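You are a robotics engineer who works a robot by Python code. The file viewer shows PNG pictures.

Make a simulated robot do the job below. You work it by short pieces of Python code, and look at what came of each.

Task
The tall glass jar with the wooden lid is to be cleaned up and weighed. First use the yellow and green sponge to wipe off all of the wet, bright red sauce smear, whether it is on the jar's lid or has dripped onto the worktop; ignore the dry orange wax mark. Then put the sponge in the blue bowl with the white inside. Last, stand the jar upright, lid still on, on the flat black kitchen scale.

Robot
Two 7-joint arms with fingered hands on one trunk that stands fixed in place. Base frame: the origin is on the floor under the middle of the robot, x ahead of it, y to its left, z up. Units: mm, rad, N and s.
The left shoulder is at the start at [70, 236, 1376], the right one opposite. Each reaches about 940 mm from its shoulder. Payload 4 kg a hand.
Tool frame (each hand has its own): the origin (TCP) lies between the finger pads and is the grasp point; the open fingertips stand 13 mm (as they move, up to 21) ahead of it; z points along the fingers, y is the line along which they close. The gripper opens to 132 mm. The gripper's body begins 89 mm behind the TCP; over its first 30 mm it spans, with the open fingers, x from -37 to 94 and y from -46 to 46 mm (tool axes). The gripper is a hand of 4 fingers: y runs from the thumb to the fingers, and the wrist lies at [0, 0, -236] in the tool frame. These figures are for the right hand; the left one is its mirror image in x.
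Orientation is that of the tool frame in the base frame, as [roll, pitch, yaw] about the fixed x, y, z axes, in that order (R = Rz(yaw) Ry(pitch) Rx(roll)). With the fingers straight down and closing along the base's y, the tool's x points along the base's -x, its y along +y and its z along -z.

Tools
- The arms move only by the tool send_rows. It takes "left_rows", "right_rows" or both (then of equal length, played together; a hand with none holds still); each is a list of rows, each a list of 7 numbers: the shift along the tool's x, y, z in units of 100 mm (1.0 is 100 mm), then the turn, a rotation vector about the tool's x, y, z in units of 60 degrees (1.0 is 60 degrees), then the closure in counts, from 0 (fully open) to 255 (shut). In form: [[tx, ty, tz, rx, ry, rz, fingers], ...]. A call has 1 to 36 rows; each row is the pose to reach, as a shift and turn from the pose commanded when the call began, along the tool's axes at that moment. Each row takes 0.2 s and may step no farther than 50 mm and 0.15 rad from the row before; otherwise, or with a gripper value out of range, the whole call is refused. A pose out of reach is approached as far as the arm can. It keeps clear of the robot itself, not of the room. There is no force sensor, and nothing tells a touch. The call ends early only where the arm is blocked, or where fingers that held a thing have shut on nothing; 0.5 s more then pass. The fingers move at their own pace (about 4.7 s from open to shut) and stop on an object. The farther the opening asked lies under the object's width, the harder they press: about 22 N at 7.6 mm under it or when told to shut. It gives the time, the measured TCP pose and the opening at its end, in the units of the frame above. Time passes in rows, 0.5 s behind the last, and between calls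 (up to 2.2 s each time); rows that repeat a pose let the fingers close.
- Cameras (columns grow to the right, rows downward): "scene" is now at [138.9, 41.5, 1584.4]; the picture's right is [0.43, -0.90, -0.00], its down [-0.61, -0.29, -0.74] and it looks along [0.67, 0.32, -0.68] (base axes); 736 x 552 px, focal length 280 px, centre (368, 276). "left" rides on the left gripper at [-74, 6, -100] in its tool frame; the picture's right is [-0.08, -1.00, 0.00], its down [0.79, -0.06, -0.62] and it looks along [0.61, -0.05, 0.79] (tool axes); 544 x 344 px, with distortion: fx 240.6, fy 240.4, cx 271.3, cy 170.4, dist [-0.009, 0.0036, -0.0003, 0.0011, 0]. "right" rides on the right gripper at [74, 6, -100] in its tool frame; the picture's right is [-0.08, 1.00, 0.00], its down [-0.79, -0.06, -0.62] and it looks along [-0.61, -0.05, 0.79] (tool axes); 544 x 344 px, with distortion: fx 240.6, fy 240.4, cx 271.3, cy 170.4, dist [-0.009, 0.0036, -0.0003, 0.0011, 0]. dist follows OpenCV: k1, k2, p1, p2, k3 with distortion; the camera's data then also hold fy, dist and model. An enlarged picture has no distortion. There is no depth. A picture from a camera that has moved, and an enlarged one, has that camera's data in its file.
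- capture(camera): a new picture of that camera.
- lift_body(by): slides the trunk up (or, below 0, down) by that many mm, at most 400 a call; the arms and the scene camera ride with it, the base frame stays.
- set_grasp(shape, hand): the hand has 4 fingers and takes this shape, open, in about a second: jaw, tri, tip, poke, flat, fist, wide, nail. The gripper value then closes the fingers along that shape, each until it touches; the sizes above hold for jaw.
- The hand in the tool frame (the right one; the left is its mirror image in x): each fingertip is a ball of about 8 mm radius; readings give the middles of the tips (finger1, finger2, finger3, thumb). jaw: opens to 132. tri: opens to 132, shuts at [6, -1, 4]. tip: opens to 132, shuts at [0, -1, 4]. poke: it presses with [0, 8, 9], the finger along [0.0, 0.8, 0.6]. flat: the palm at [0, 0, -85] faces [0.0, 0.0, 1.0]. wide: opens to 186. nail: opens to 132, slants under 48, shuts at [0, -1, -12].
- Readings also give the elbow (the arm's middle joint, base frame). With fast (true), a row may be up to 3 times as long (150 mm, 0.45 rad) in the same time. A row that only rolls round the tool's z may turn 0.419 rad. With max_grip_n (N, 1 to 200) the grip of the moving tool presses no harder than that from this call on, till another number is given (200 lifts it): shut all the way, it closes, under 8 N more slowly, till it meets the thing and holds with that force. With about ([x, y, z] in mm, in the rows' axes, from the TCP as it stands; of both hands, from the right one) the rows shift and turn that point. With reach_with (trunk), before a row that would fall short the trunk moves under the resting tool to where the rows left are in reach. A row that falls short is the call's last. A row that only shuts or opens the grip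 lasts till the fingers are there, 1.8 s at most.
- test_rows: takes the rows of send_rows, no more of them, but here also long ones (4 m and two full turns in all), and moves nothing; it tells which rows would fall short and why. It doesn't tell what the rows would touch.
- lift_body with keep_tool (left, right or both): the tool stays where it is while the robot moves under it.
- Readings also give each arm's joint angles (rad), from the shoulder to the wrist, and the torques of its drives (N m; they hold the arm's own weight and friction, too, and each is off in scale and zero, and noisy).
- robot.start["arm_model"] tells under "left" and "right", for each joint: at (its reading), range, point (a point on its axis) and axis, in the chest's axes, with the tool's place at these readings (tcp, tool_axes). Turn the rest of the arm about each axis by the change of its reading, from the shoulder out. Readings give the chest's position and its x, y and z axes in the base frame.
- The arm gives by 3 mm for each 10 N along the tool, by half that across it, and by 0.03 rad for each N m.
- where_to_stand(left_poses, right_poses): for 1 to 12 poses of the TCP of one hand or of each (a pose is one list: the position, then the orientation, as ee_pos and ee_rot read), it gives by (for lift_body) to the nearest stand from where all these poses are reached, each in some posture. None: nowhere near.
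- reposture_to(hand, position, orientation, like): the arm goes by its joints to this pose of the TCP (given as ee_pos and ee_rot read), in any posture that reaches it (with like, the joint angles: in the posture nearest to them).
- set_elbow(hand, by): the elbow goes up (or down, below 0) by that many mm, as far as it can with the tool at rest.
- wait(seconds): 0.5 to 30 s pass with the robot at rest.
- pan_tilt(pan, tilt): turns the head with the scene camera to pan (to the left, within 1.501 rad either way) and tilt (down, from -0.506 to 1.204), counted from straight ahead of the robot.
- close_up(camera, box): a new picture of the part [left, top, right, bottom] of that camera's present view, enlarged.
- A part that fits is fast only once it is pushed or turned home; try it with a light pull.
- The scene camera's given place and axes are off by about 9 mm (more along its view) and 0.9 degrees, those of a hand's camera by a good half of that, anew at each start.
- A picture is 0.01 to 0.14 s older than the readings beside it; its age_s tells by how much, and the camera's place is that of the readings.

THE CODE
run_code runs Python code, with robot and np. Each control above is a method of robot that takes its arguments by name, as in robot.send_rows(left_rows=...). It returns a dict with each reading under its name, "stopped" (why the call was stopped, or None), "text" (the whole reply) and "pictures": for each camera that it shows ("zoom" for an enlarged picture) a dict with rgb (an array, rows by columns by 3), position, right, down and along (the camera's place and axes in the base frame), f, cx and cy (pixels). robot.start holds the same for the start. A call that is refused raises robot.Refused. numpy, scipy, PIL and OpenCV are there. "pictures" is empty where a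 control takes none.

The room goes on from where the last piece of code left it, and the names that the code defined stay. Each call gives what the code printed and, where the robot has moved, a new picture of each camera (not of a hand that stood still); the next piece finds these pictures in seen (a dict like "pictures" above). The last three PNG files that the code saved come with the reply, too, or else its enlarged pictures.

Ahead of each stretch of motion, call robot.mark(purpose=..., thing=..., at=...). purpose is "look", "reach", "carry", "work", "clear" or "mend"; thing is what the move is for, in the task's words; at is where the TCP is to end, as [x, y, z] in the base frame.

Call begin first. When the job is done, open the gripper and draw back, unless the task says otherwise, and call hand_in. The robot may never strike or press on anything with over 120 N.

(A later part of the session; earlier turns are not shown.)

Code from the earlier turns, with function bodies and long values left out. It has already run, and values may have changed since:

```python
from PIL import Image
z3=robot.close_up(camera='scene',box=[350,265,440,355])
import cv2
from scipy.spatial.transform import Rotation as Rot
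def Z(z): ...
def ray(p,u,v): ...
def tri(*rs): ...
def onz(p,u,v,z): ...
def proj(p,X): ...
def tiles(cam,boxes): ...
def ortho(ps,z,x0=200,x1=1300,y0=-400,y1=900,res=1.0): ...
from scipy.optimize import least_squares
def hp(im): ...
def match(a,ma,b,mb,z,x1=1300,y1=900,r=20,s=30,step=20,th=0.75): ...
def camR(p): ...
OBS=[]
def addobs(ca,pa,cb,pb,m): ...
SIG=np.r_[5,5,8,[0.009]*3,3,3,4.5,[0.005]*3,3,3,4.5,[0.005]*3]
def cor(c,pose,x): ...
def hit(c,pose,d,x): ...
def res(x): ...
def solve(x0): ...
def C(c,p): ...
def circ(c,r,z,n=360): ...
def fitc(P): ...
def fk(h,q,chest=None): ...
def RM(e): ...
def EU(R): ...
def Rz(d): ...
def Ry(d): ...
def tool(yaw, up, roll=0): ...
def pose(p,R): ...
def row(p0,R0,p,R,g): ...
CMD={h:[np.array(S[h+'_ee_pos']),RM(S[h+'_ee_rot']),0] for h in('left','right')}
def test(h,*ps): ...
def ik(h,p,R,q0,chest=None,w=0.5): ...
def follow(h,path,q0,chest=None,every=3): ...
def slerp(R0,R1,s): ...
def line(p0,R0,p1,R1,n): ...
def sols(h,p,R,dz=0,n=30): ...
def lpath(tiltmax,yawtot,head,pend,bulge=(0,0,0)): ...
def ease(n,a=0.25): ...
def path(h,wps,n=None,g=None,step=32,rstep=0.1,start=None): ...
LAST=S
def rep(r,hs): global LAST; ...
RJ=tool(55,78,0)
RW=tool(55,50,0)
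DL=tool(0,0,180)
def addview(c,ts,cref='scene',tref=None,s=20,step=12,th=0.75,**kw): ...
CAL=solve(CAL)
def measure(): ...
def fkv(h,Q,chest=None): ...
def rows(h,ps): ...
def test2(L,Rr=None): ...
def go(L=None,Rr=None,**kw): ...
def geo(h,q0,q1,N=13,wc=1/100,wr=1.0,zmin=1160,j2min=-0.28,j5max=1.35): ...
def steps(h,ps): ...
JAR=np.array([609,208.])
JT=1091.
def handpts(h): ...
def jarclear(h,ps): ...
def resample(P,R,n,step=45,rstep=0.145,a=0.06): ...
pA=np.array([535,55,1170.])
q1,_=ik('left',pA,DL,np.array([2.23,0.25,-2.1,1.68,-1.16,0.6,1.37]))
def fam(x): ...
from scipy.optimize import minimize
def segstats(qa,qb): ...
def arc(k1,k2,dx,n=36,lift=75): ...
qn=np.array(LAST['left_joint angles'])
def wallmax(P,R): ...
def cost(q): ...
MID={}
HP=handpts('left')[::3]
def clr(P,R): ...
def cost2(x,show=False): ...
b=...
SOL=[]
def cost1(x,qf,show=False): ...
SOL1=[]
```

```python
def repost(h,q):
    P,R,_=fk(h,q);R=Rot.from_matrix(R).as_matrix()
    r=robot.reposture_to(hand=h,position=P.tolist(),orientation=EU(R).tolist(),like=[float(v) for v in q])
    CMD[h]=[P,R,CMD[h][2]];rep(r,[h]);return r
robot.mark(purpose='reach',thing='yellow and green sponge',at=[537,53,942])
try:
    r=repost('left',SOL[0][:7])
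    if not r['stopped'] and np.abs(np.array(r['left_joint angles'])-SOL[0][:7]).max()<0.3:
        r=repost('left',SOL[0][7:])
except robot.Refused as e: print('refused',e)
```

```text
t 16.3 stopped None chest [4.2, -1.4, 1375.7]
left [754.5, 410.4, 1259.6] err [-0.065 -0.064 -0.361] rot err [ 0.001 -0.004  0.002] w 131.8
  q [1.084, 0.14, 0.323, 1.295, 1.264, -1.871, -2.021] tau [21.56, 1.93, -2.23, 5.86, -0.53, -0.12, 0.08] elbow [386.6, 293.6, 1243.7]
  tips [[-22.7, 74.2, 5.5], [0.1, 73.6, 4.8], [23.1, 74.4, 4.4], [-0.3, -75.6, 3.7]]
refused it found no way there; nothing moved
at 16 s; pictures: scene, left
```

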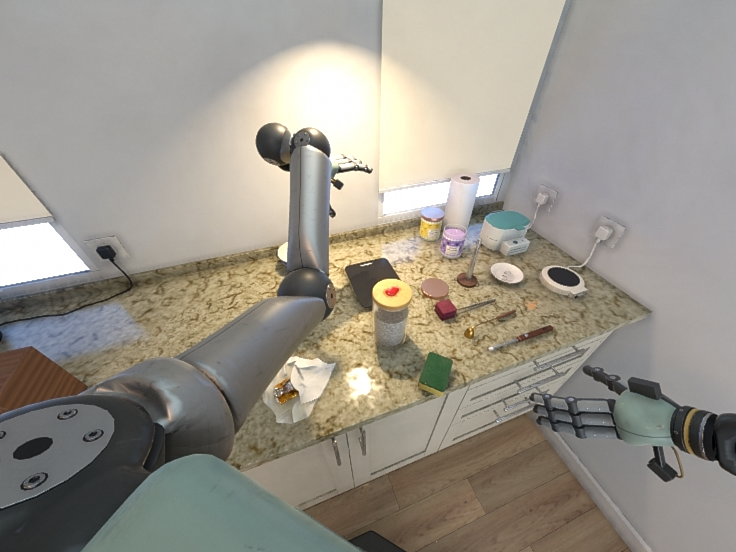

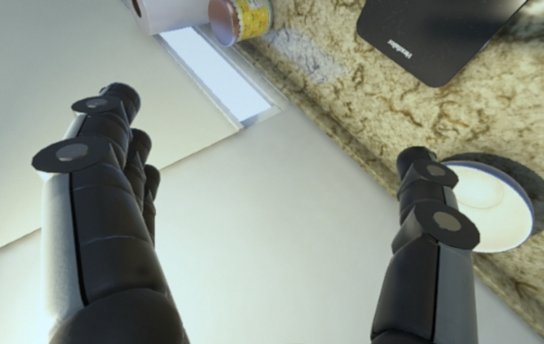

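```python
l_t2=tiles('left',[(230,0,400,108),(374,0,544,108),(300,80,470,188),(374,90,544,198)])
lb=Z(robot.close_up(camera='left',box=[400,145,544,260]))
addview('left',l_t2);CAL=solve(CAL);H=CAL[18];measure()
qn=np.array(LAST['left_joint angles'])
SOL2=[]
for j6 in (-1.5,-1.2,-0.8):
  for j3 in (-1.1,-1.5):
    s=minimize(cost1,[1.4,0.6,j3,1.4,-0.6,j6,0.7],args=(q1,),bounds=[(0,2.5),(0.4,1.5),(-2.2,j3),(0.5,2.3),(-1.1,1.1),(j6,1.8),(-2.7,0.9)],method='L-BFGS-B',options={'maxfun':2000});print(j6,j3,round(s.fun));cost1(s.x,q1,True);SOL2.append(s.x)
Image.fromarray(np.vstack([l_t2[1]['rgb'],lb['rgb']])).save('a.png')
```

```text
matches 250 [-6.361  4.527  0.   ]
[[-14.34   -4.154  -4.231   0.592   0.09    0.385]
 [  1.303  -0.753  -7.933   0.457   0.716  -0.242]
 [ -3.524   1.451   0.743  -0.154   0.405   0.089]] h 910.6131807235082 +- 0.08521106393793276
scene right 560 [0.194 0.312 0.542 1.082]
scene left 147 [0.307 0.47  0.747 1.304]
scene right 250 [0.316 0.439 0.609 0.988]
scene left 250 [0.141 0.219 0.341 0.724]
sponge [[584.61   87.678 940.565]
 [582.963  23.41  941.88 ]
 [488.499  23.599 940.092]
 [488.324  87.425 941.216]] [536.099  55.528 940.938]
base (array([609.159, 212.92 ,  50.107]), np.float64(0.9620897394915318))
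blob (array([ 609.039,  212.509, 1091.02 ]), [0.7, 0.7])
lid centre (array([ 606.752,  211.201, 1090.331]), [0.2, 0.2])
-1.5 -1.1 1122
[ 1.2   0.4  -1.1   1.51 -1.1  -1.5   0.9 ] dev 139 0 419 1.24 [ 765.  171. 1186.] [ 0.83  0.39 -0.4 ] elbow [ 382.  345. 1269.] wall 859 jar 65 j5 z 1334.0
[[749.0, 411.0, 1264.0], [770.0, 392.0, 1316.0], [793.0, 340.0, 1355.0], [807.0, 263.0, 1352.0], [800.0, 193.0, 1290.0], [765.0, 171.0, 1186.0]]
[ 2.17  0.21 -2.11  1.65 -1.13  0.55  1.4 ] dev 145 17 420 1.6 [ 535.   55. 1170.] [-0.  0. -1.] elbow [ 363.  282. 1558.] wall 674 jar 65 j5 z 1334.0
[[765.0, 171.0, 1186.0], [758.0, 59.0, 1192.0], [716.0, -13.0, 1180.0], [657.0, -31.0, 1162.0], [596.0, -2.0, 1153.0], [535.0, 55.0, 1170.0]]
-1.5 -1.5 1176
[ 1.45  0.4  -1.5   1.44 -1.1  -1.5   0.9 ] dev 175 0 479 1.56 [ 784.  195. 1224.] [ 0.86  0.48 -0.18] elbow [ 399.  342. 1337.] wall 859 jar 65 j5 z 1335.0
[[749.0, 411.0, 1264.0], [777.0, 372.0, 1346.0], [800.0, 301.0, 1401.0], [812.0, 217.0, 1398.0], [809.0, 167.0, 1327.0], [784.0, 195.0, 1224.0]]
[ 2.17  0.21 -2.11  1.65 -1.13  0.55  1.4 ] dev 107 14 382 1.59 [ 535.   55. 1170.] [-0.  0. -1.] elbow [ 363.  282. 1558.] wall 691 jar 65 j5 z 1335.0
[[784.0, 195.0, 1224.0], [782.0, 116.0, 1204.0], [747.0, 58.0, 1181.0], [688.0, 30.0, 1162.0], [615.0, 32.0, 1156.0], [535.0, 55.0, 1170.0]]
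-1.2 -1.1 1200
[ 1.27  0.4  -1.1   1.32 -1.1  -1.2   0.9 ] dev 173 0 493 1.26 [ 797.  182. 1159.] [ 0.76  0.29 -0.58] elbow [ 389.  345. 1291.] wall 864 jar 65 j5 z 1350.0
[[749.0, 411.0, 1264.0], [779.0, 404.0, 1318.0], [817.0, 355.0, 1368.0], [846.0, 267.0, 1367.0], [844.0, 189.0, 1289.0], [797.0, 182.0, 1159.0]]
[ 2.17  0.21 -2.11  1.65 -1.13  0.55  1.4 ] dev 142 0 437 1.43 [ 535.   55. 1170.] [-0.  0. -1.] elbow [ 363.  282. 1558.] wall 717 jar 65 j5 z 1350.0
[[797.0, 182.0, 1159.0], [780.0, 69.0, 1184.0], [730.0, -4.0, 1186.0], [665.0, -27.0, 1174.0], [599.0, -2.0, 1163.0], [535.0, 55.0, 1170.0]]
-1.2 -1.5 1276
[ 1.47  0.4  -1.5   1.1  -0.82 -1.2   0.9 ] dev 176 0 458 1.31 [ 853.  276. 1198.] [ 0.77  0.54 -0.35] elbow [ 400.  342. 1346.] wall 860 jar 65 j5 z 1340.0
[[749.0, 411.0, 1264.0], [787.0, 388.0, 1329.0], [827.0, 336.0, 1382.0], [861.0, 265.0, 1382.0], [875.0, 227.0, 1309.0], [853.0, 276.0, 1198.0]]
[ 2.17  0.21 -2.11  1.65 -1.13  0.55  1.4 ] dev 150 3 520 1.67 [ 535.   55. 1170.] [-0.  0. -1.] elbow [ 363.  282. 1558.] wall 792 jar 65 j5 z 1340.0
[[853.0, 276.0, 1198.0], [851.0, 156.0, 1210.0], [803.0, 64.0, 1204.0], [724.0, 17.0, 1186.0], [631.0, 18.0, 1170.0], [535.0, 55.0, 1170.0]]
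-0.8 -1.1 1369
[ 1.57  0.4  -1.1   0.83 -1.1  -0.8   0.76] dev 176 0 489 1.45 [ 871.  292. 1266.] [ 0.7   0.24 -0.67] elbow [ 400.  345. 1391.] wall 887 jar 193 j5 z 1417.0
[[749.0, 411.0, 1264.0], [795.0, 421.0, 1330.0], [853.0, 390.0, 1408.0], [901.0, 318.0, 1435.0], [915.0, 265.0, 1375.0], [871.0, 292.0, 1266.0]]
[ 2.17  0.21 -2.11  1.65 -1.13  0.55  1.4 ] dev 176 0 588 1.46 [ 535.   55. 1170.] [-0.  0. -1.] elbow [ 363.  282. 1558.] wall 844 jar 119 j5 z 1473.0
[[871.0, 292.0, 1266.0], [857.0, 160.0, 1304.0], [802.0, 55.0, 1299.0], [721.0, 0.0, 1261.0], [629.0, 3.0, 1209.0], [535.0, 55.0, 1170.0]]
-0.8 -1.5 1412
[ 1.53  0.4  -1.5   0.84 -0.59 -0.8   0.85] dev 177 0 479 1.4 [ 921.  311. 1226.] [ 0.82  0.38 -0.42] elbow [ 401.  342. 1366.] wall 878 jar 137 j5 z 1368.0
[[749.0, 411.0, 1264.0], [796.0, 406.0, 1324.0], [851.0, 370.0, 1391.0], [903.0, 303.0, 1407.0], [934.0, 262.0, 1341.0], [921.0, 311.0, 1226.0]]
[ 2.17  0.21 -2.11  1.65 -1.13  0.55  1.4 ] dev 176 0 621 1.71 [ 535.   55. 1170.] [-0.  0. -1.] elbow [ 363.  282. 1558.] wall 875 jar 119 j5 z 1368.0
[[921.0, 311.0, 1226.0], [905.0, 164.0, 1250.0], [838.0, 55.0, 1243.0], [743.0, 1.0, 1216.0], [638.0, 6.0, 1185.0], [535.0, 55.0, 1170.0]]
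at 16 s; pictures: a.png
```

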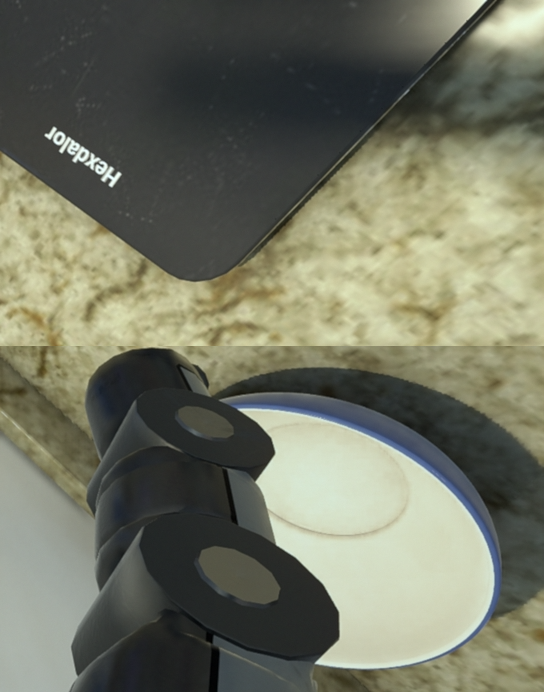

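```python
def costz(x):
    return cost1(x,q1)+0.5*max(0,1265-fk('left',x)[0][2])**2+0.5*max(0,segstats(qn,x)[0]-150)**2
cands=[]
for j6,j3,j7 in ((-1.4,-1.3,0.9),(-1.1,-1.1,0.6),(-1.2,-0.8,0.2)):
    s=minimize(costz,[1.4,0.6,j3,1.4,-0.6,j6,j7],bounds=[(0,2.5),(0.4,1.5),(-2.2,j3),(0.5,2.3),(-1.1,1.1),(j6,1.8),(-2.7,j7)],method='L-BFGS-B',options={'maxfun':2000});cost1(s.x,q1,True);cands.append(s.x)
for q in cands:
    try:
        r=repost('left',q);break
    except robot.Refused as e: print('refused',e)
```

```text
[ 1.46  0.4  -1.3   1.28 -1.1  -1.4   0.9 ] dev 150 0 423 1.35 [ 817.  235. 1265.] [ 0.8   0.52 -0.29] elbow [ 400.  343. 1348.] wall 859 jar 116 j5 z 1395.0
[[749.0, 411.0, 1264.0], [779.0, 387.0, 1338.0], [809.0, 333.0, 1398.0], [831.0, 261.0, 1409.0], [836.0, 213.0, 1355.0], [817.0, 235.0, 1265.0]]
[ 2.17  0.21 -2.11  1.65 -1.13  0.55  1.4 ] dev 136 2 469 1.64 [ 535.   55. 1170.] [-0.  0. -1.] elbow [ 363.  282. 1558.] wall 741 jar 113 j5 z 1395.0
[[817.0, 235.0, 1265.0], [812.0, 128.0, 1255.0], [770.0, 48.0, 1231.0], [702.0, 11.0, 1199.0], [620.0, 17.0, 1174.0], [535.0, 55.0, 1170.0]]
[ 1.5   0.4  -1.1   0.98 -1.1  -1.1   0.6 ] dev 151 0 418 1.34 [ 854.  294. 1265.] [ 0.71  0.43 -0.56] elbow [ 400.  345. 1368.] wall 870 jar 170 j5 z 1417.0
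[[749.0, 411.0, 1264.0], [787.0, 409.0, 1326.0], [833.0, 376.0, 1391.0], [871.0, 314.0, 1411.0], [884.0, 269.0, 1360.0], [854.0, 294.0, 1265.0]]
[ 2.17  0.21 -2.11  1.65 -1.13  0.55  1.4 ] dev 175 0 577 1.56 [ 535.   55. 1170.] [-0.  0. -1.] elbow [ 363.  282. 1558.] wall 826 jar 119 j5 z 1448.0
[[854.0, 294.0, 1265.0], [849.0, 159.0, 1291.0], [798.0, 53.0, 1282.0], [720.0, -1.0, 1244.0], [628.0, 4.0, 1199.0], [535.0, 55.0, 1170.0]]
[ 1.39  0.4  -0.96  1.18 -1.1  -1.2   0.2 ] dev 150 0 413 1.55 [ 837.  239. 1265.] [ 0.77  0.34 -0.53] elbow [ 397.  347. 1334.] wall 864 jar 160 j5 z 1417.0
[[749.0, 411.0, 1264.0], [780.0, 411.0, 1323.0], [819.0, 378.0, 1384.0], [852.0, 311.0, 1406.0], [863.0, 247.0, 1361.0], [837.0, 239.0, 1265.0]]
[ 2.17  0.21 -2.11  1.65 -1.13  0.55  1.4 ] dev 175 0 548 1.59 [ 535.   55. 1170.] [-0.  0. -1.] elbow [ 363.  282. 1558.] wall 792 jar 119 j5 z 1435.0
[[837.0, 239.0, 1265.0], [823.0, 103.0, 1287.0], [769.0, 6.0, 1273.0], [693.0, -32.0, 1233.0], [613.0, -10.0, 1190.0], [535.0, 55.0, 1170.0]]
t 20.3 stopped None chest [4.9, -1.7, 1375.1]
left [816.7, 233.4, 1265.8] err [-0.204 -1.875  1.18 ] rot err [0.004 0.003 0.003] w 131.8
  q [1.426, 0.408, -1.237, 1.312, -1.103, -1.443, 0.86] tau [23.61, -1.24, 9.32, 1.37, 0.87, -0.62, 0.04] elbow [398.8, 347.1, 1337.4]
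  tips [[-22.7, 74.2, 5.5], [0.1, 73.6, 4.8], [23.1, 74.4, 4.4], [-0.3, -75.6, 3.7]]
at 20 s; pictures: scene, left
```

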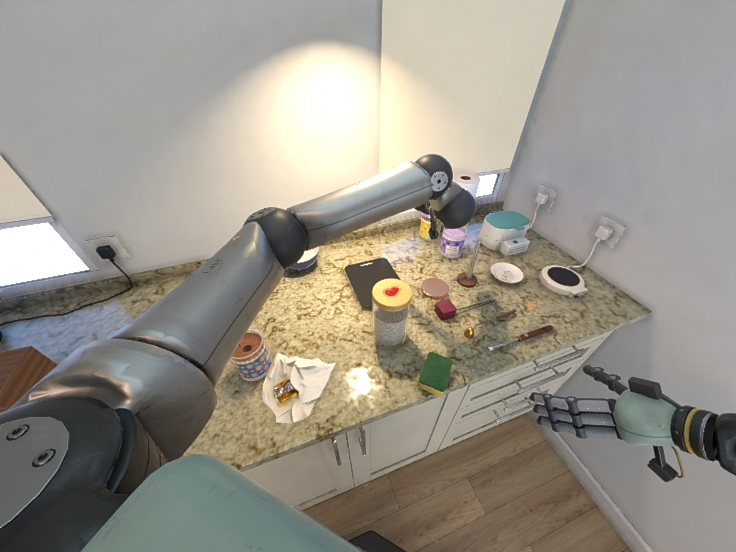

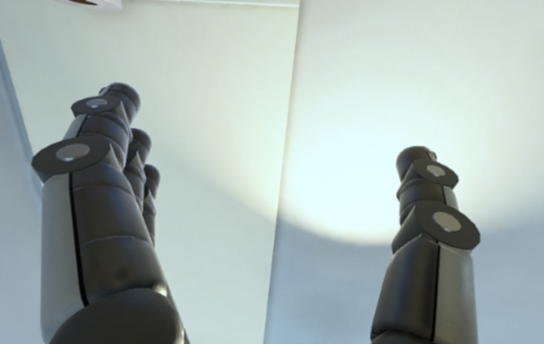

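```python
JAR=np.array([608,210.])
ps=path('left',[([610,70,1185],slerp(CMD['left'][1],DL,0.75)),([536,54,1020],DL)],g=75,step=36,rstep=0.11)
print(len(ps),steps('left',ps),jarclear('left',ps));follow('left',[a[:2] for a in ps],LAST['left_joint angles'])
tx=test2(ps+[([536,54,938],DL)]).split('\n')[0];print(tx)
if tx.startswith('every'): r=go(ps)
```

```text
17 (np.float64(41.3), 0.135) [106. 107. 114. 126. 132. 122. 115. 105.  93.  75.  56.  31.  16.  21.  24.  27.  28.]
0 [ 814.  232. 1265.] [ 1.43  0.4  -1.24  1.3  -1.1  -1.43  0.85] 0.0 elbow [ 399.  344. 1339.]
3 [ 765.  188. 1263.] [ 1.08  0.14 -0.47  1.39 -1.41 -1.8   0.52] 0.0 elbow [ 388.  272. 1240.]
6 [ 687.  121. 1247.] [ 0.92  0.1  -0.56  1.69 -0.   -2.01 -0.86] 3.4 elbow [ 362.  253. 1188.]
9 [ 619.   74. 1197.] [ 0.73 -0.06 -0.43  1.72  0.   -2.01 -1.03] 60.2 elbow [ 321.  204. 1138.]
12 [ 565.   56. 1097.] [ 0.5  -0.12 -0.38  1.74  0.   -2.01 -1.12] 62.0 elbow [ 261.  183. 1090.]
15 [ 538.   54. 1025.] [ 0.4  -0.15 -0.35  1.69 -0.   -2.01 -1.19] 45.1 elbow [ 229.  175. 1072.]
16 [ 536.   54. 1020.] [ 0.39 -0.15 -0.34  1.69 -0.   -2.01 -1.2 ] 43.8 elbow [ 227.  174. 1071.]
left hand would fall short: row 7, 8, 9, 10, 11, 12, 13, 14, 15, 16, 17, 18 (row 7: joint 6 at its end (1 is at the shoulder); short by 7.0 mm and 0.035 rad; another posture of the arm reaches the last pose; with reach_with the robot looks for a place from which the rows are in reach)
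at 20 s; pictures: scene
```

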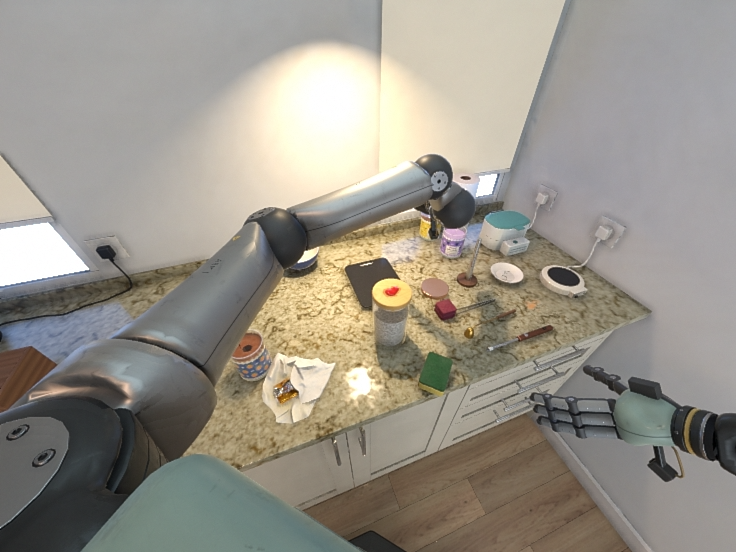

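```python
pA=np.array([536,52,1165.])
print(segstats(np.array(LAST['left_joint angles']),q1)[:4])
try:
    r=robot.reposture_to(hand='left',position=pA.tolist(),orientation=EU(DL).tolist(),like=[2.2,0.2,-2.17,1.66,-1.07,0.58,1.42])
    CMD['left']=[pA,DL,0];rep(r,['left','right'])
except robot.Refused as e: print('refused',e)
```

```text
(np.float64(142.9096683114352), np.float64(1.7610465997788651), np.float64(477.6813078660248), np.float64(1.6750729438287733))
t 24.2 stopped None chest [4.5, -3.2, 1375.9]
left [535.8, 51.7, 1165.2] err [-0.2 -0.3  0.2] rot err [-0.001  0.003 -0.005] w 131.8
  q [2.171, 0.215, -2.11, 1.669, -1.119, 0.545, 1.414] tau [18.46, 1.52, 7.57, -4.46, 0.1, 0.05, 0.0] elbow [364.8, 280.3, 1557.5]
  tips [[-22.7, 74.2, 5.5], [0.1, 73.6, 4.8], [23.1, 74.4, 4.4], [-0.3, -75.6, 3.7]]
right [510.9, -174.0, 1085.1] err [ 0.9 -4.   0.1] rot err [-0.     0.001  0.003] w 132.0
  q [1.766, 1.311, -2.119, 2.218, -0.382, -0.04, -0.197] tau [11.91, -2.99, 9.66, 1.7, 1.74, 0.08, -0.03] elbow [185.0, -563.5, 1382.9]
  tips [[24.2, 74.0, 4.5], [-0.8, 74.0, 4.8], [-22.6, 73.3, 5.3], [0.3, -75.3, 3.5]]
at 24 s; pictures: scene, left
```

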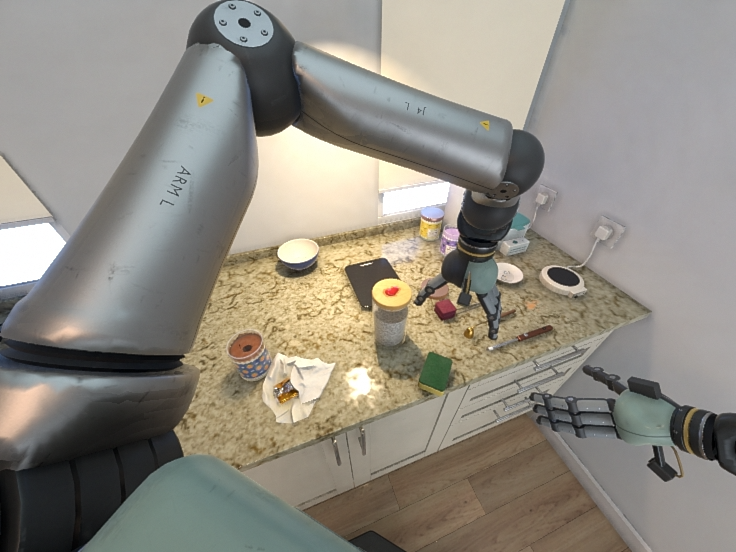

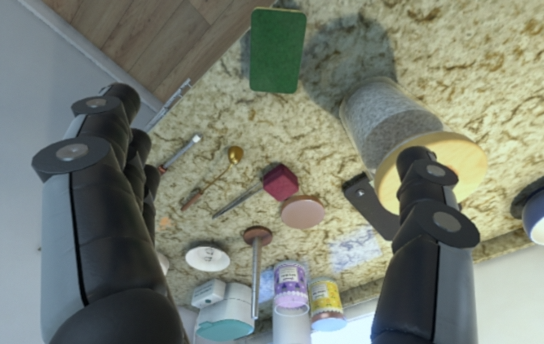

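```python
l_t3=tiles('left',[(150,0,320,108),(290,0,460,108),(374,0,544,108),(150,95,320,203),(270,150,440,258)])
ls=Z(robot.close_up(camera='left',box=[200,0,360,102]))
lj=Z(robot.close_up(camera='left',box=[310,65,520,215]))
addview('left',l_t3)
VIEWS={}
def vkey(pose): return tuple(np.round(pose[0],1))
VS=np.r_[0.7,0.7,0.7,[0.0025]*3]
def solve2():
    global CAL,VIEWS,H
    keys=sorted({vkey(o[1]) for o in OBS}|{vkey(o[4]) for o in OBS})
    def pv(pose,x):
        k=keys.index(vkey(pose));e=x[19+6*k:25+6*k];return pose[0]+e[:3],Rot.from_rotvec(e[3:]).as_matrix()@pose[1]
    def errs(x): return [hit(ca,pv(pa,x),da,x)-hit(cb,pv(pb,x),db,x) for ca,pa,da,cb,pb,db in OBS]
    def res(x):
        r=[x[:18]/SIG,x[19:]/np.tile(VS,len(keys))]
        for e in errs(x):
            e=e/0.5;n=np.linalg.norm(e,axis=1,keepdims=True)+1e-9
            r.append(0.6*(e/n*np.sqrt(np.log1p(n**2))).ravel())
        return np.concatenate(r)
    s=least_squares(res,np.r_[CAL[:19],np.zeros(6*len(keys))],x_scale=np.r_[SIG,5,np.tile(VS,len(keys))])
    Cv=np.linalg.inv(s.jac.T@s.jac);CAL=s.x[:19];H=CAL[18]
    VIEWS={k:s.x[19+6*i:25+6*i] for i,k in enumerate(keys)}
    print(CAL[:18].reshape(3,6)*[1,1,1,57.3,57.3,57.3],'h',H,'+-',np.sqrt(Cv[18,18]),[np.median(np.linalg.norm(e,axis=1)).round(2) for e in errs(s.x)])
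def C(c,p):
    q=dict(p);pose=(np.array(p['position']),camR(p));e=VIEWS.get(vkey(pose),np.zeros(6))
    o,R=cor(c,(pose[0]+e[:3],Rot.from_rotvec(e[3:]).as_matrix()@pose[1]),CAL)
    q['position']=o;q['right'],q['down'],q['along']=R.T
    return q
solve2();measure()
def green(p,z):
    hsv=cv2.cvtColor(np.ascontiguousarray(p['rgb']),cv2.COLOR_RGB2HSV)
    m=((hsv[...,0]>45)&(hsv[...,0]<90)&(hsv[...,1]>70)).astype(np.uint8)
    c=max(cv2.findContours(m,cv2.RETR_EXTERNAL,cv2.CHAIN_APPROX_NONE)[0],key=cv2.contourArea)[:,0]
    return cv2.minAreaRect(np.array([onz(p,u+.5,v+.5,z)[:2] for u,v in c],np.float32))
print(green(C('left',ls),H+30))
Image.fromarray(np.vstack([ls['rgb'],lj['rgb']])).save('a.png')
```

```text
matches 250 [-0.204  1.753  0.   ]
[[-15.04   -3.441   0.087   0.562   0.149   0.399]
 [  2.881  -2.27   -4.926   0.372   0.567  -0.191]
 [ -2.808   1.02    2.37   -0.034   0.301   0.105]] h 909.8932969218928 +- 1.007255701890212 [np.float64(0.27), np.float64(0.39), np.float64(0.27), np.float64(0.15), np.float64(0.17)]
sponge [[585.151  88.865 939.797]
 [583.414  24.851 941.136]
 [489.352  25.155 939.253]
 [489.26   88.731 940.358]] [536.794  56.901 940.136]
base (array([609.86 , 213.657,  49.917]), np.float64(0.9601198276668086))
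blob (array([ 609.91 ,  213.327, 1089.443]), [0.7, 0.7])
lid centre (array([ 607.631,  212.027, 1088.756]), [0.2, 0.2])
((537.4317626953125, 56.97991943359375), (64.27325439453125, 94.14154815673828), 89.92473602294922)
at 24 s; pictures: a.png
```

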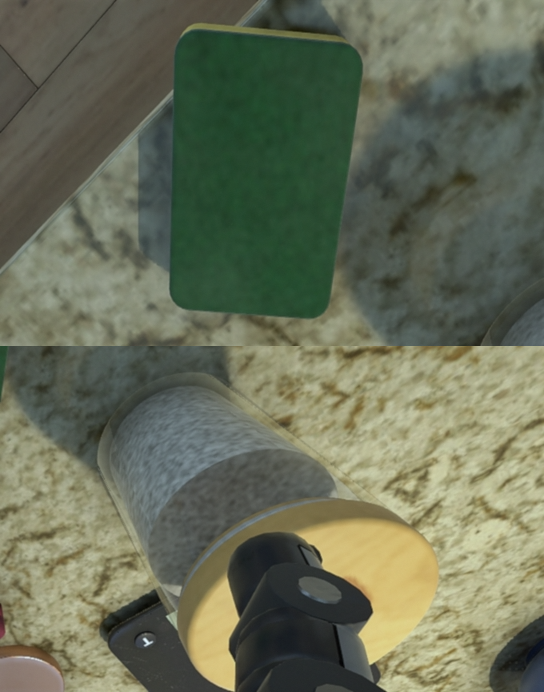

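```python
JAR=np.array([608.5,212.5]);JT=1088.5
ps=path('left',[([537.4,56.5,972],DL)],g=70,n=9)
print(steps('left',ps),jarclear('left',ps))
tx=test2(ps+[([537,57,938],DL),([537,57,1140],DL),([608,212,1120],DL)]).split('\n')[0];print(tx)
if tx.startswith('every'):
    r=go(ps)
    ra=Z(robot.close_up(camera='right',box=[270,10,440,130]))
```

```text
(np.float64(28.5), 0.0) [55. 40. 31. 30. 30. 29. 28. 28. 28.]
every row is in reach
t 26.5 stopped None chest [4.6, -3.1, 1375.7]
left [535.9, 57.1, 971.8] err [-1.5  0.6 -0.2] rot err [-0.001  0.001 -0.005] w 95.6
  q [1.794, 0.182, -2.204, 1.581, -0.974, 0.213, 1.391] tau [20.13, 0.4, 7.7, -2.03, 0.1, 0.02, 0.05] elbow [409.6, 271.7, 1434.7]
  tips [[-22.9, 54.9, 5.0], [-0.2, 55.3, 4.9], [23.5, 55.0, 5.0], [0.0, -57.6, 4.1]]
at 26 s; pictures: scene, left, 224_zoom.png
```

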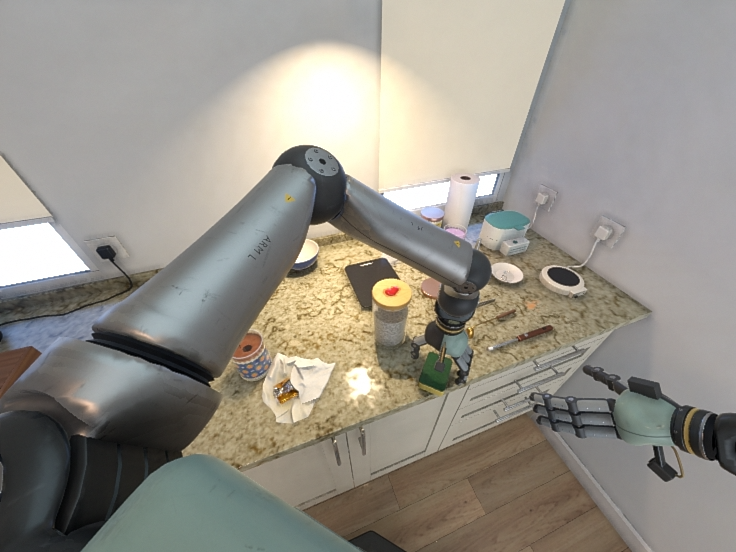

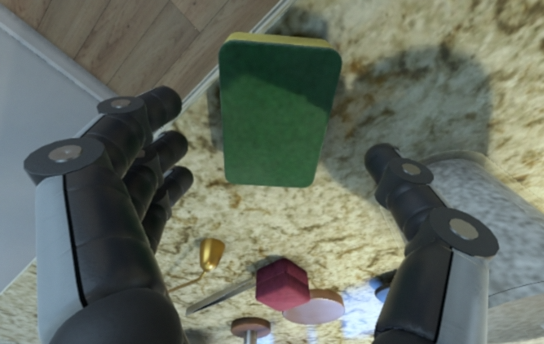

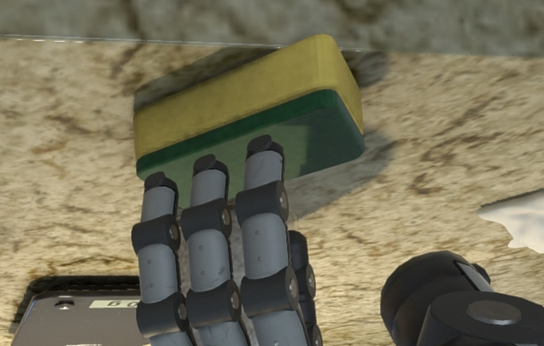

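```python
l_t4=tiles('left',[(150,0,360,133),(334,0,544,133),(170,130,380,263)])
ls2=Z(robot.close_up(camera='left',box=[140,15,420,200]))
addview('left',l_t4,step=8);solve2();measure()
for z in (H+28,H+30,H+32):print(z,green(C('left',ls2),z),green(C('left',ls),z))
Image.fromarray(ls2['rgb']).save('a.png')
```

```text
matches 250 [-1.949 -0.777  0.   ]
[[-14.862  -3.375  -0.66    0.562   0.128   0.377]
 [  2.569  -2.181  -5.35    0.373   0.59   -0.205]
 [ -2.76    1.273   2.197  -0.081   0.315   0.099]] h 909.8454882207244 +- 0.9656386907023065 [np.float64(0.26), np.float64(0.39), np.float64(0.27), np.float64(0.15), np.float64(0.18), np.float64(0.16)]
sponge [[585.019  88.694 939.774]
 [583.317  24.631 941.115]
 [489.183  24.882 939.232]
 [489.054  88.506 940.336]] [536.643  56.678 940.114]
base (array([609.675, 213.593,  49.955]), np.float64(0.9611134082318884))
blob (array([ 609.725,  213.268, 1089.531]), [0.7, 0.7])
lid centre (array([ 607.444,  211.965, 1088.844]), [0.2, 0.2])
937.8454882207244 ((538.2164306640625, 56.99814224243164), (65.4314956665039, 96.4512939453125), 89.97088623046875) ((537.7267456054688, 56.858924865722656), (64.72566223144531, 94.80583953857422), 89.95469665527344)
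939.8454882207244 ((537.139404296875, 56.876258850097656), (64.46309661865234, 95.02376556396484), 89.97093200683594) ((537.2864379882812, 56.77809143066406), (64.32886505126953, 94.224609375), 89.9546890258789)
941.8454882207244 ((536.0624389648438, 56.75433349609375), (63.49468994140625, 93.5962905883789), 89.97087860107422) ((536.84619140625, 56.697265625), (63.93207550048828, 93.64347839355469), 89.95469665527344)
at 26 s; pictures: a.png
```

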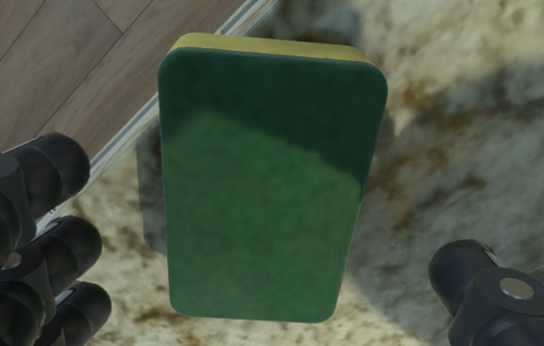

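```python
pG=np.array([538.3,55.3,932.])
ps=path('left',[(pG,DL)],g=90,n=4)+[(pG,DL,155)]
r=go(ps)
ra=Z(robot.close_up(camera='right',box=[290,10,410,100]))
```

```text
t 29.5 stopped None chest [4.8, -3.1, 1375.7]
left [538.5, 53.9, 932.4] err [ 0.2 -1.4  0.4] rot err [-0.001  0.003 -0.005] w 42.7
  q [1.709, 0.152, -2.229, 1.506, -0.939, 0.173, 1.363] tau [20.55, -0.46, 7.76, -1.98, 0.0, 0.12, 0.04] elbow [417.1, 264.1, 1406.7]
  tips [[-23.0, 28.4, 4.0], [0.1, 28.5, 4.4], [23.1, 28.4, 5.1], [0.2, -28.8, 2.8]]
at 29 s; pictures: scene, left, 231_zoom.png
```

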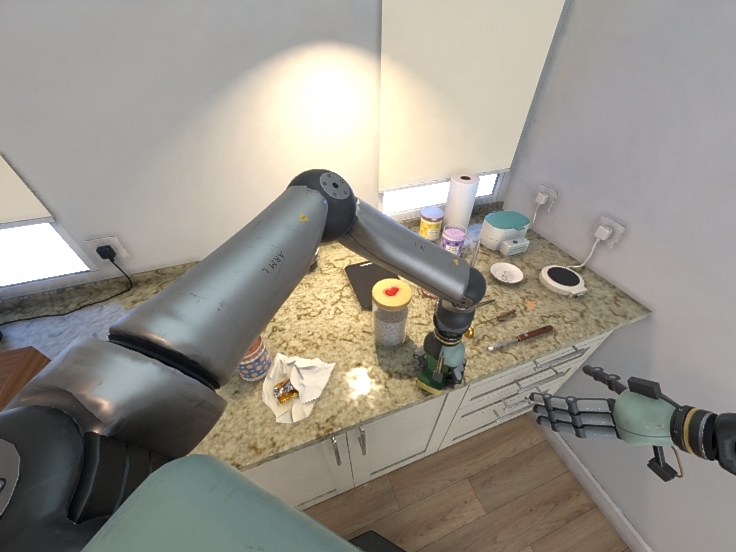

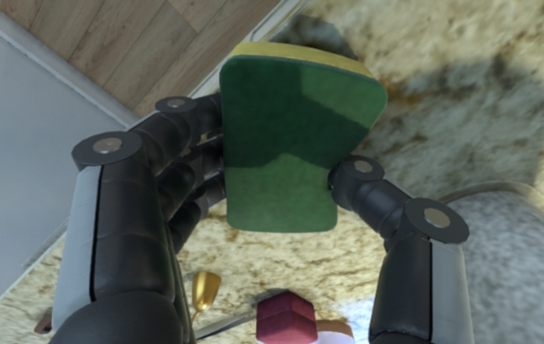

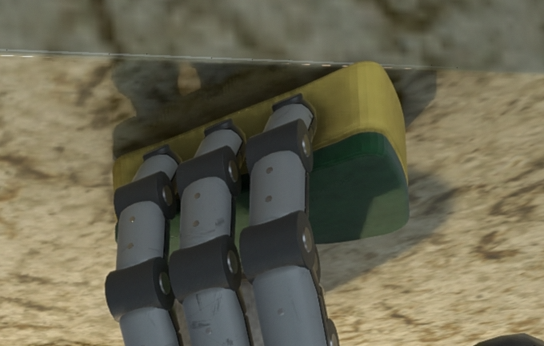

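```python
pJ=np.r_[JAR,1018]-RJ[:,2]*4.5+RJ[:,1]*1.0
pPre=pJ-np.array([np.cos(np.radians(55)),np.sin(np.radians(55)),-0.1])*95
pOver=np.array([609.5,209,1142.])
Lp=path('left',[([536,57,1030],DL),([548,85,1135],DL),([580,150,1158],DL),(pOver,DL)],n=16)
Rp=path('right',[([492,20,1045],slerp(RW,RJ,0.85)),(pPre,RJ)],n=16)
N=23
Lp=Lp+[Lp[-1]]*(N-len(Lp));Rp=[tuple(CMD['right'])]*(N-len(Rp))+Rp
SP=np.array(np.meshgrid(np.linspace(-50,50,5),np.linspace(-42,28,4),[-8,23])).reshape(3,-1).T
from scipy.spatial.distance import cdist
def lpts(a): return np.vstack([SP,handpts('left')[handpts('left')[:,2]<-10]])@a[1].T+a[0]
print([int(cdist(lpts(a),handpts('right')@b[1].T+b[0]).min()) for a,b in zip(Lp,Rp)])
print([int(np.hypot(np.maximum(0,np.linalg.norm(lpts(a)[:,:2]-JAR,axis=1)-50),np.maximum(0,lpts(a)[:,2]-JT-5)).min()) for a in Lp])
print(steps('left',Lp),steps('right',Rp),[b[0].round().tolist() for b in Rp[7::2]])
tx=test2(Lp+[(pOver,DL),(pOver-[0,0,36],DL),(pOver-[30,15,36],DL)],Rp+[(pJ,RJ)]*3).split('\n')[0];print(tx)
```

```text
[75, 71, 69, 69, 70, 71, 75, 83, 99, 118, 137, 149, 155, 152, 144, 130, 114, 100, 86, 70, 62, 59, 58]
[28, 28, 28, 28, 27, 26, 22, 30, 41, 36, 40, 40, 35, 30, 26, 25, 25, 25, 25, 25, 25, 25, 25]
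(np.float64(31.4), 0.0) (np.float64(27.8), 0.065) [[509.0, -167.0, 1084.0], [502.0, -140.0, 1078.0], [491.0, -90.0, 1067.0], [486.0, -37.0, 1056.0], [490.0, 14.0, 1046.0], [508.0, 62.0, 1038.0], [534.0, 106.0, 1032.0], [549.0, 129.0, 1029.0]]
every row is in reach
at 29 s; pictures: scene
```

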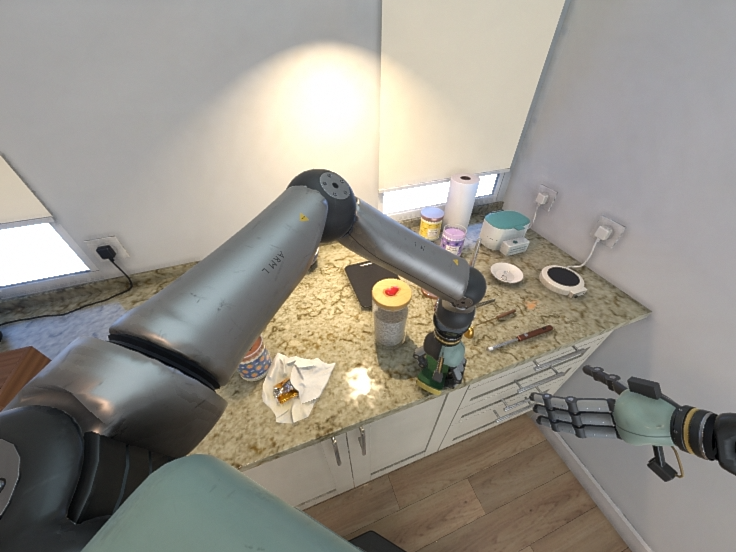

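```python
robot.mark(purpose='carry',thing='yellow and green sponge',at=pOver.tolist())
r=go(Lp,Rp)
zs=robot.close_up(camera='scene',box=[330,220,470,370])
```

```text
t 35.0 stopped None chest [5.7, 0.9, 1375.3]
left [609.7, 209.3, 1143.2] err [0.2 0.3 1.2] rot err [-0.003  0.003 -0.005] w 46.5
  q [2.122, 0.421, -2.276, 1.478, -1.155, 0.538, 0.99] tau [20.19, -2.76, 7.64, -4.45, -0.09, 0.14, 0.08] elbow [359.6, 354.6, 1529.1]
  tips [[-23.2, 29.5, 6.3], [0.3, 29.9, 5.8], [23.0, 29.8, 5.7], [0.3, -36.3, 4.6]]
right [549.6, 128.6, 1029.9] err [-1.066 -3.048  1.464] rot err [-0.001  0.002  0.001] w 132.0
  q [1.143, 0.494, -2.009, 1.794, 0.51, -0.34, -0.466] tau [17.99, -0.74, 9.65, 4.18, 1.86, 0.4, 0.0] elbow [355.4, -375.1, 1231.0]
  tips [[24.2, 74.0, 4.5], [-0.8, 74.0, 4.8], [-22.6, 73.3, 5.3], [0.3, -75.3, 3.5]]
at 35 s; pictures: scene, right, left, 236_zoom.png
```

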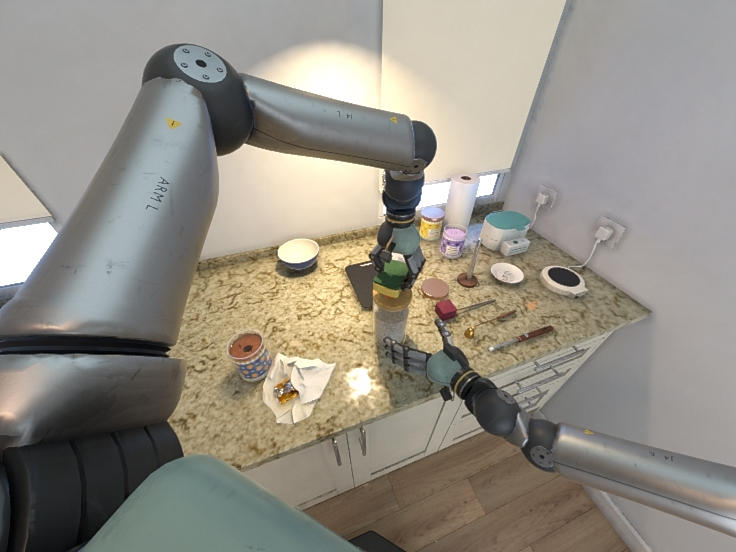

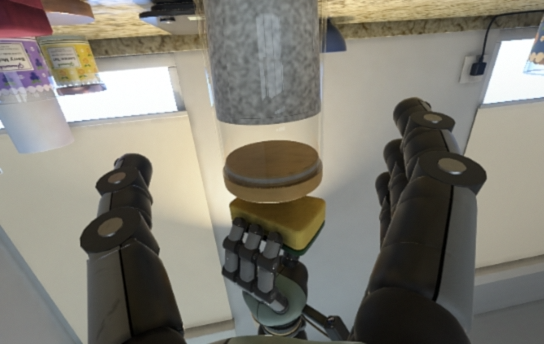

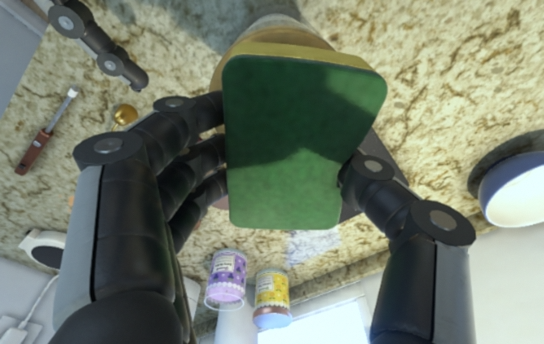

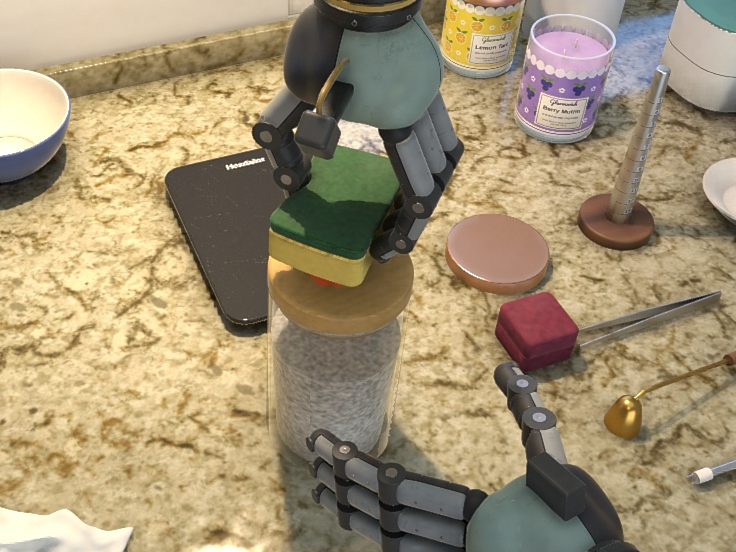

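```python
rj=Z(robot.close_up(camera='right',box=[170,120,380,260]))
def overlay(p,curves,name='a.png',sc=2):
    im=cv2.resize(np.ascontiguousarray(p['rgb']),None,fx=sc,fy=sc,interpolation=cv2.INTER_CUBIC)
    for c in curves:
        for u,v in proj(p,c):
            if abs(u)<5000 and abs(v)<5000:cv2.circle(im,(int(round(u*sc)),int(round(v*sc))),1,(0,255,255),-1)
    Image.fromarray(im).save(name)
overlay(C('right',rj),[circ(JAR,49.5,JT,90),circ(JAR,49.5,JT-15,90)])
```

```text
at 35 s; pictures: a.png
```

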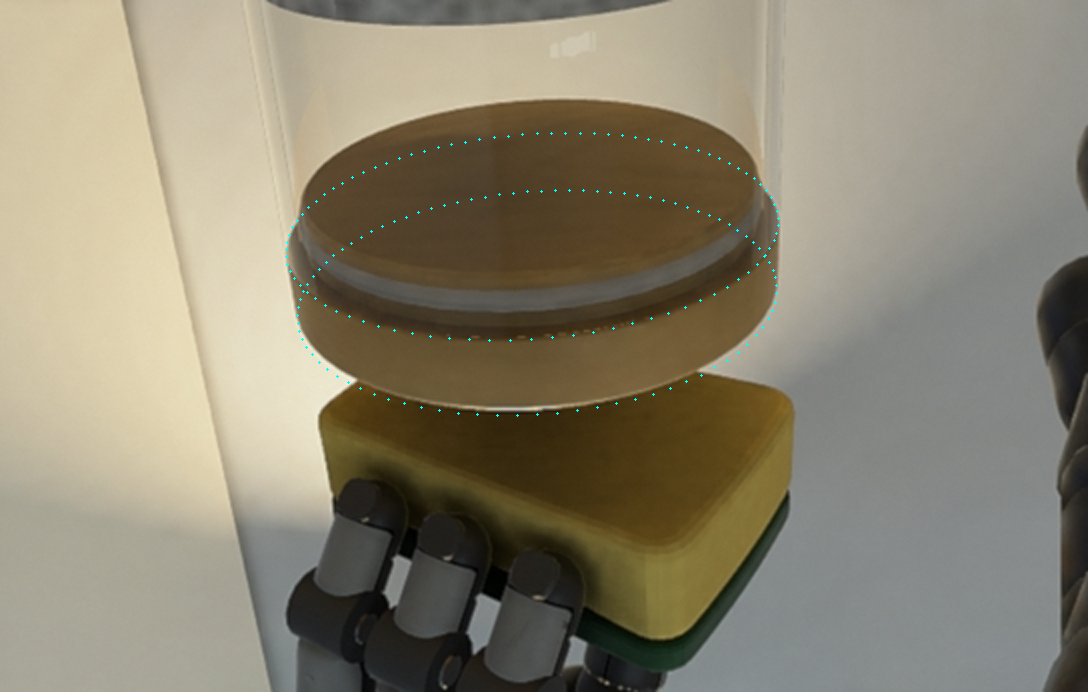

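```python
robot.mark(purpose='reach',thing='tall glass jar with the wooden lid',at=pJ.round().tolist())
pJc=pJ+[1.0,2.8,-1]
ps=path('right',[(pJc,RJ)],n=7);ps=[(a[0],a[1],g) for a,g in zip(ps,[0,0,0,0,8,16,26])]+[(pJc,RJ,90)]
r=go(Rr=ps)
rep(r,['left'])
zs=robot.close_up(camera='scene',box=[335,235,455,365])
```

```text
t 38.4 stopped None chest [5.7, 1.4, 1375.5]
right [602.9, 208.3, 1019.4] err [-3.256 -3.968  1.464] rot err [0.    0.001 0.006] w 91.2
  q [1.126, 0.248, -1.929, 1.471, 0.403, -0.297, -0.344] tau [20.43, -1.58, 10.2, 2.35, 2.1, -0.02, 0.04] elbow [377.0, -293.9, 1215.1]
  tips [[22.9, 52.2, 4.9], [0.3, 53.4, 5.3], [-22.9, 52.5, 5.8], [0.4, -57.7, 3.4]]
t 38.4 stopped None chest [5.7, 1.4, 1375.5]
left [609.6, 209.7, 1143.0] err [0.1 0.7 1. ] rot err [-0.003  0.003 -0.005] w 46.5
  q [2.122, 0.421, -2.276, 1.478, -1.155, 0.536, 0.99] tau [20.36, -2.63, 7.61, -4.15, -0.01, 0.12, 0.05] elbow [359.6, 354.6, 1529.1]
  tips [[-23.2, 29.5, 6.3], [0.3, 29.9, 5.8], [23.0, 29.8, 5.7], [0.3, -36.3, 4.6]]
at 38 s; pictures: scene, right, 240_zoom.png
```

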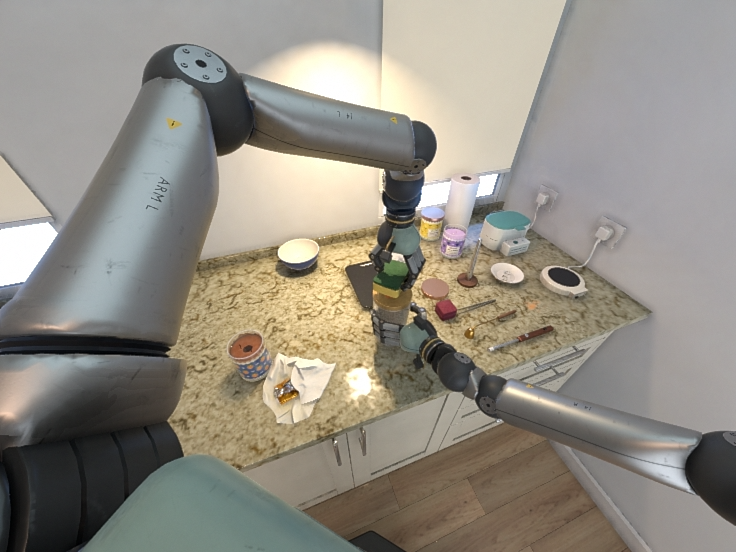

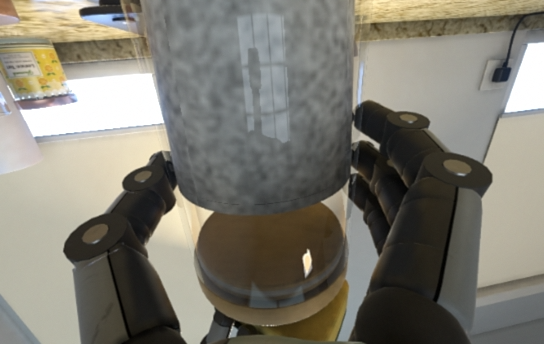

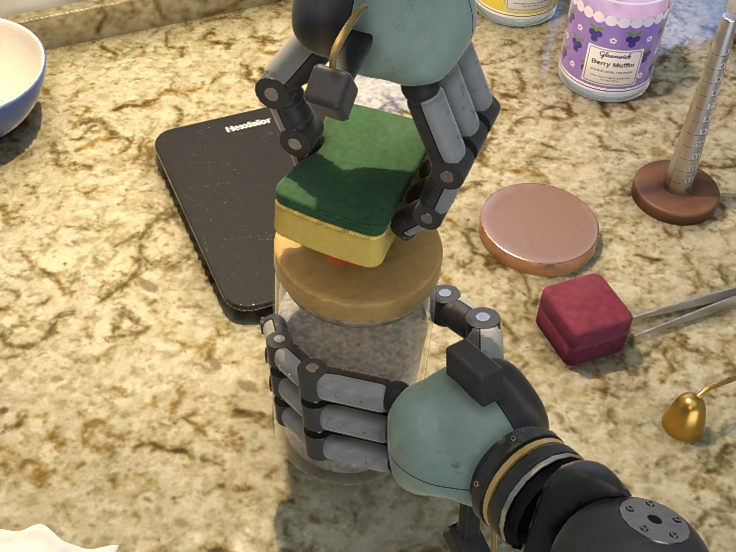

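```python
p3=C('scene',Z(z3))
print(np.array([onz(p3,u,v,JT) for u,v in [(299,163),(310,145),(352,131),(385,130),(405,148),(388,190),(355,199),(318,190)]]).round())
def force(h,r,r0):
    q=np.array(r[h+'_joint angles']);J=np.array([(fk(h,q+1e-4*np.eye(7)[i])[0]-fk(h,q)[0])/1e-4/1000 for i in range(7)])
    d=np.array(r[h+'_joint torques'])-np.array(r0[h+'_joint torques'])
    w=1/np.array([.4,.4,.2,.2,.08,.08,.08])
    return -np.linalg.lstsq(J*w[:,None],d*w,rcond=None)[0]
FREE=LAST
pC=np.array([610.5,209.5,1106.])
robot.mark(purpose='work',thing='red sauce smear on the jar lid',at=pC.tolist())
r=go(path('left',[(pC,DL)],n=6))
print(force('left',r,FREE))
zs=robot.close_up(camera='scene',box=[355,250,435,330])
```

```text
[[ 600.  234. 1088.]
 [ 612.  234. 1088.]
 [ 627.  221. 1088.]
 [ 633.  209. 1088.]
 [ 627.  198. 1088.]
 [ 601.  196. 1088.]
 [ 591.  206. 1088.]
 [ 589.  221. 1088.]]
t 40.1 stopped None chest [5.2, 1.3, 1375.2]
left [610.8, 210.6, 1107.9] err [0.3 1.1 1.9] rot err [-0.004  0.    -0.001] w 47.2
  q [2.03, 0.443, -2.231, 1.468, -1.159, 0.454, 0.981] tau [17.9, -2.64, 6.41, -3.41, 0.05, -0.03, 0.02] elbow [369.2, 360.4, 1506.0]
  tips [[-23.2, 29.5, 6.3], [0.3, 29.9, 5.8], [23.0, 29.8, 5.7], [-0.9, -36.7, 4.1]]
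[-0.513 -0.056  5.064]
at 40 s; pictures: scene, left, 243_zoom.png
```

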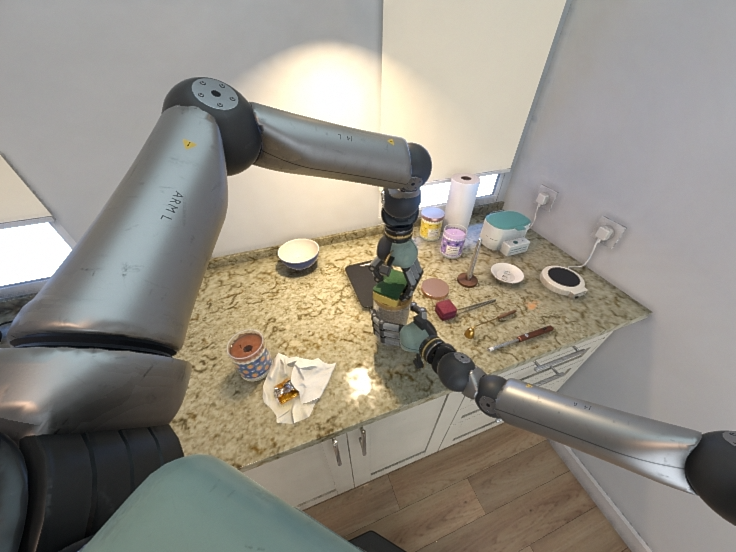

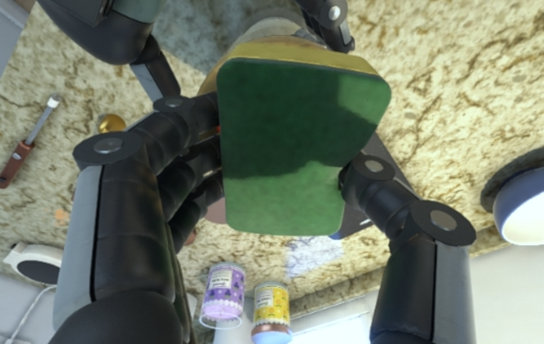

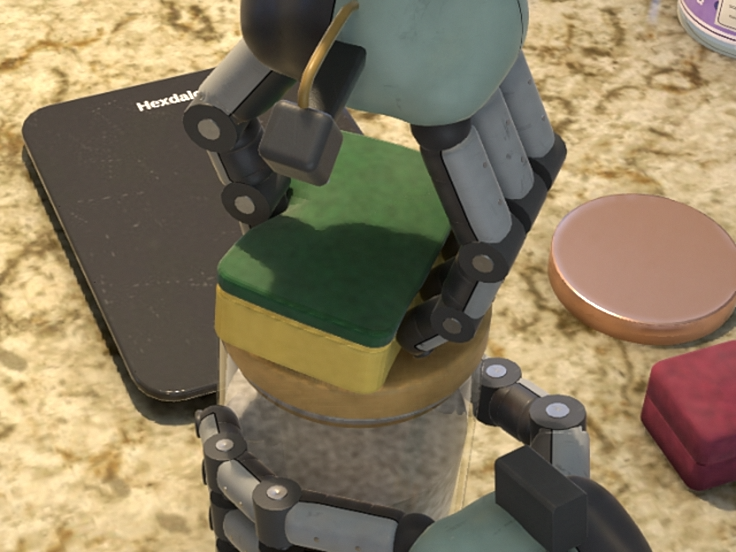

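```python
lz=Z(robot.close_up(camera='left',box=[150,70,320,178]))
rz=Z(robot.close_up(camera='right',box=[180,230,380,344]))
```

```text
at 40 s; pictures: 245_zoom.png, 246_zoom.png
```

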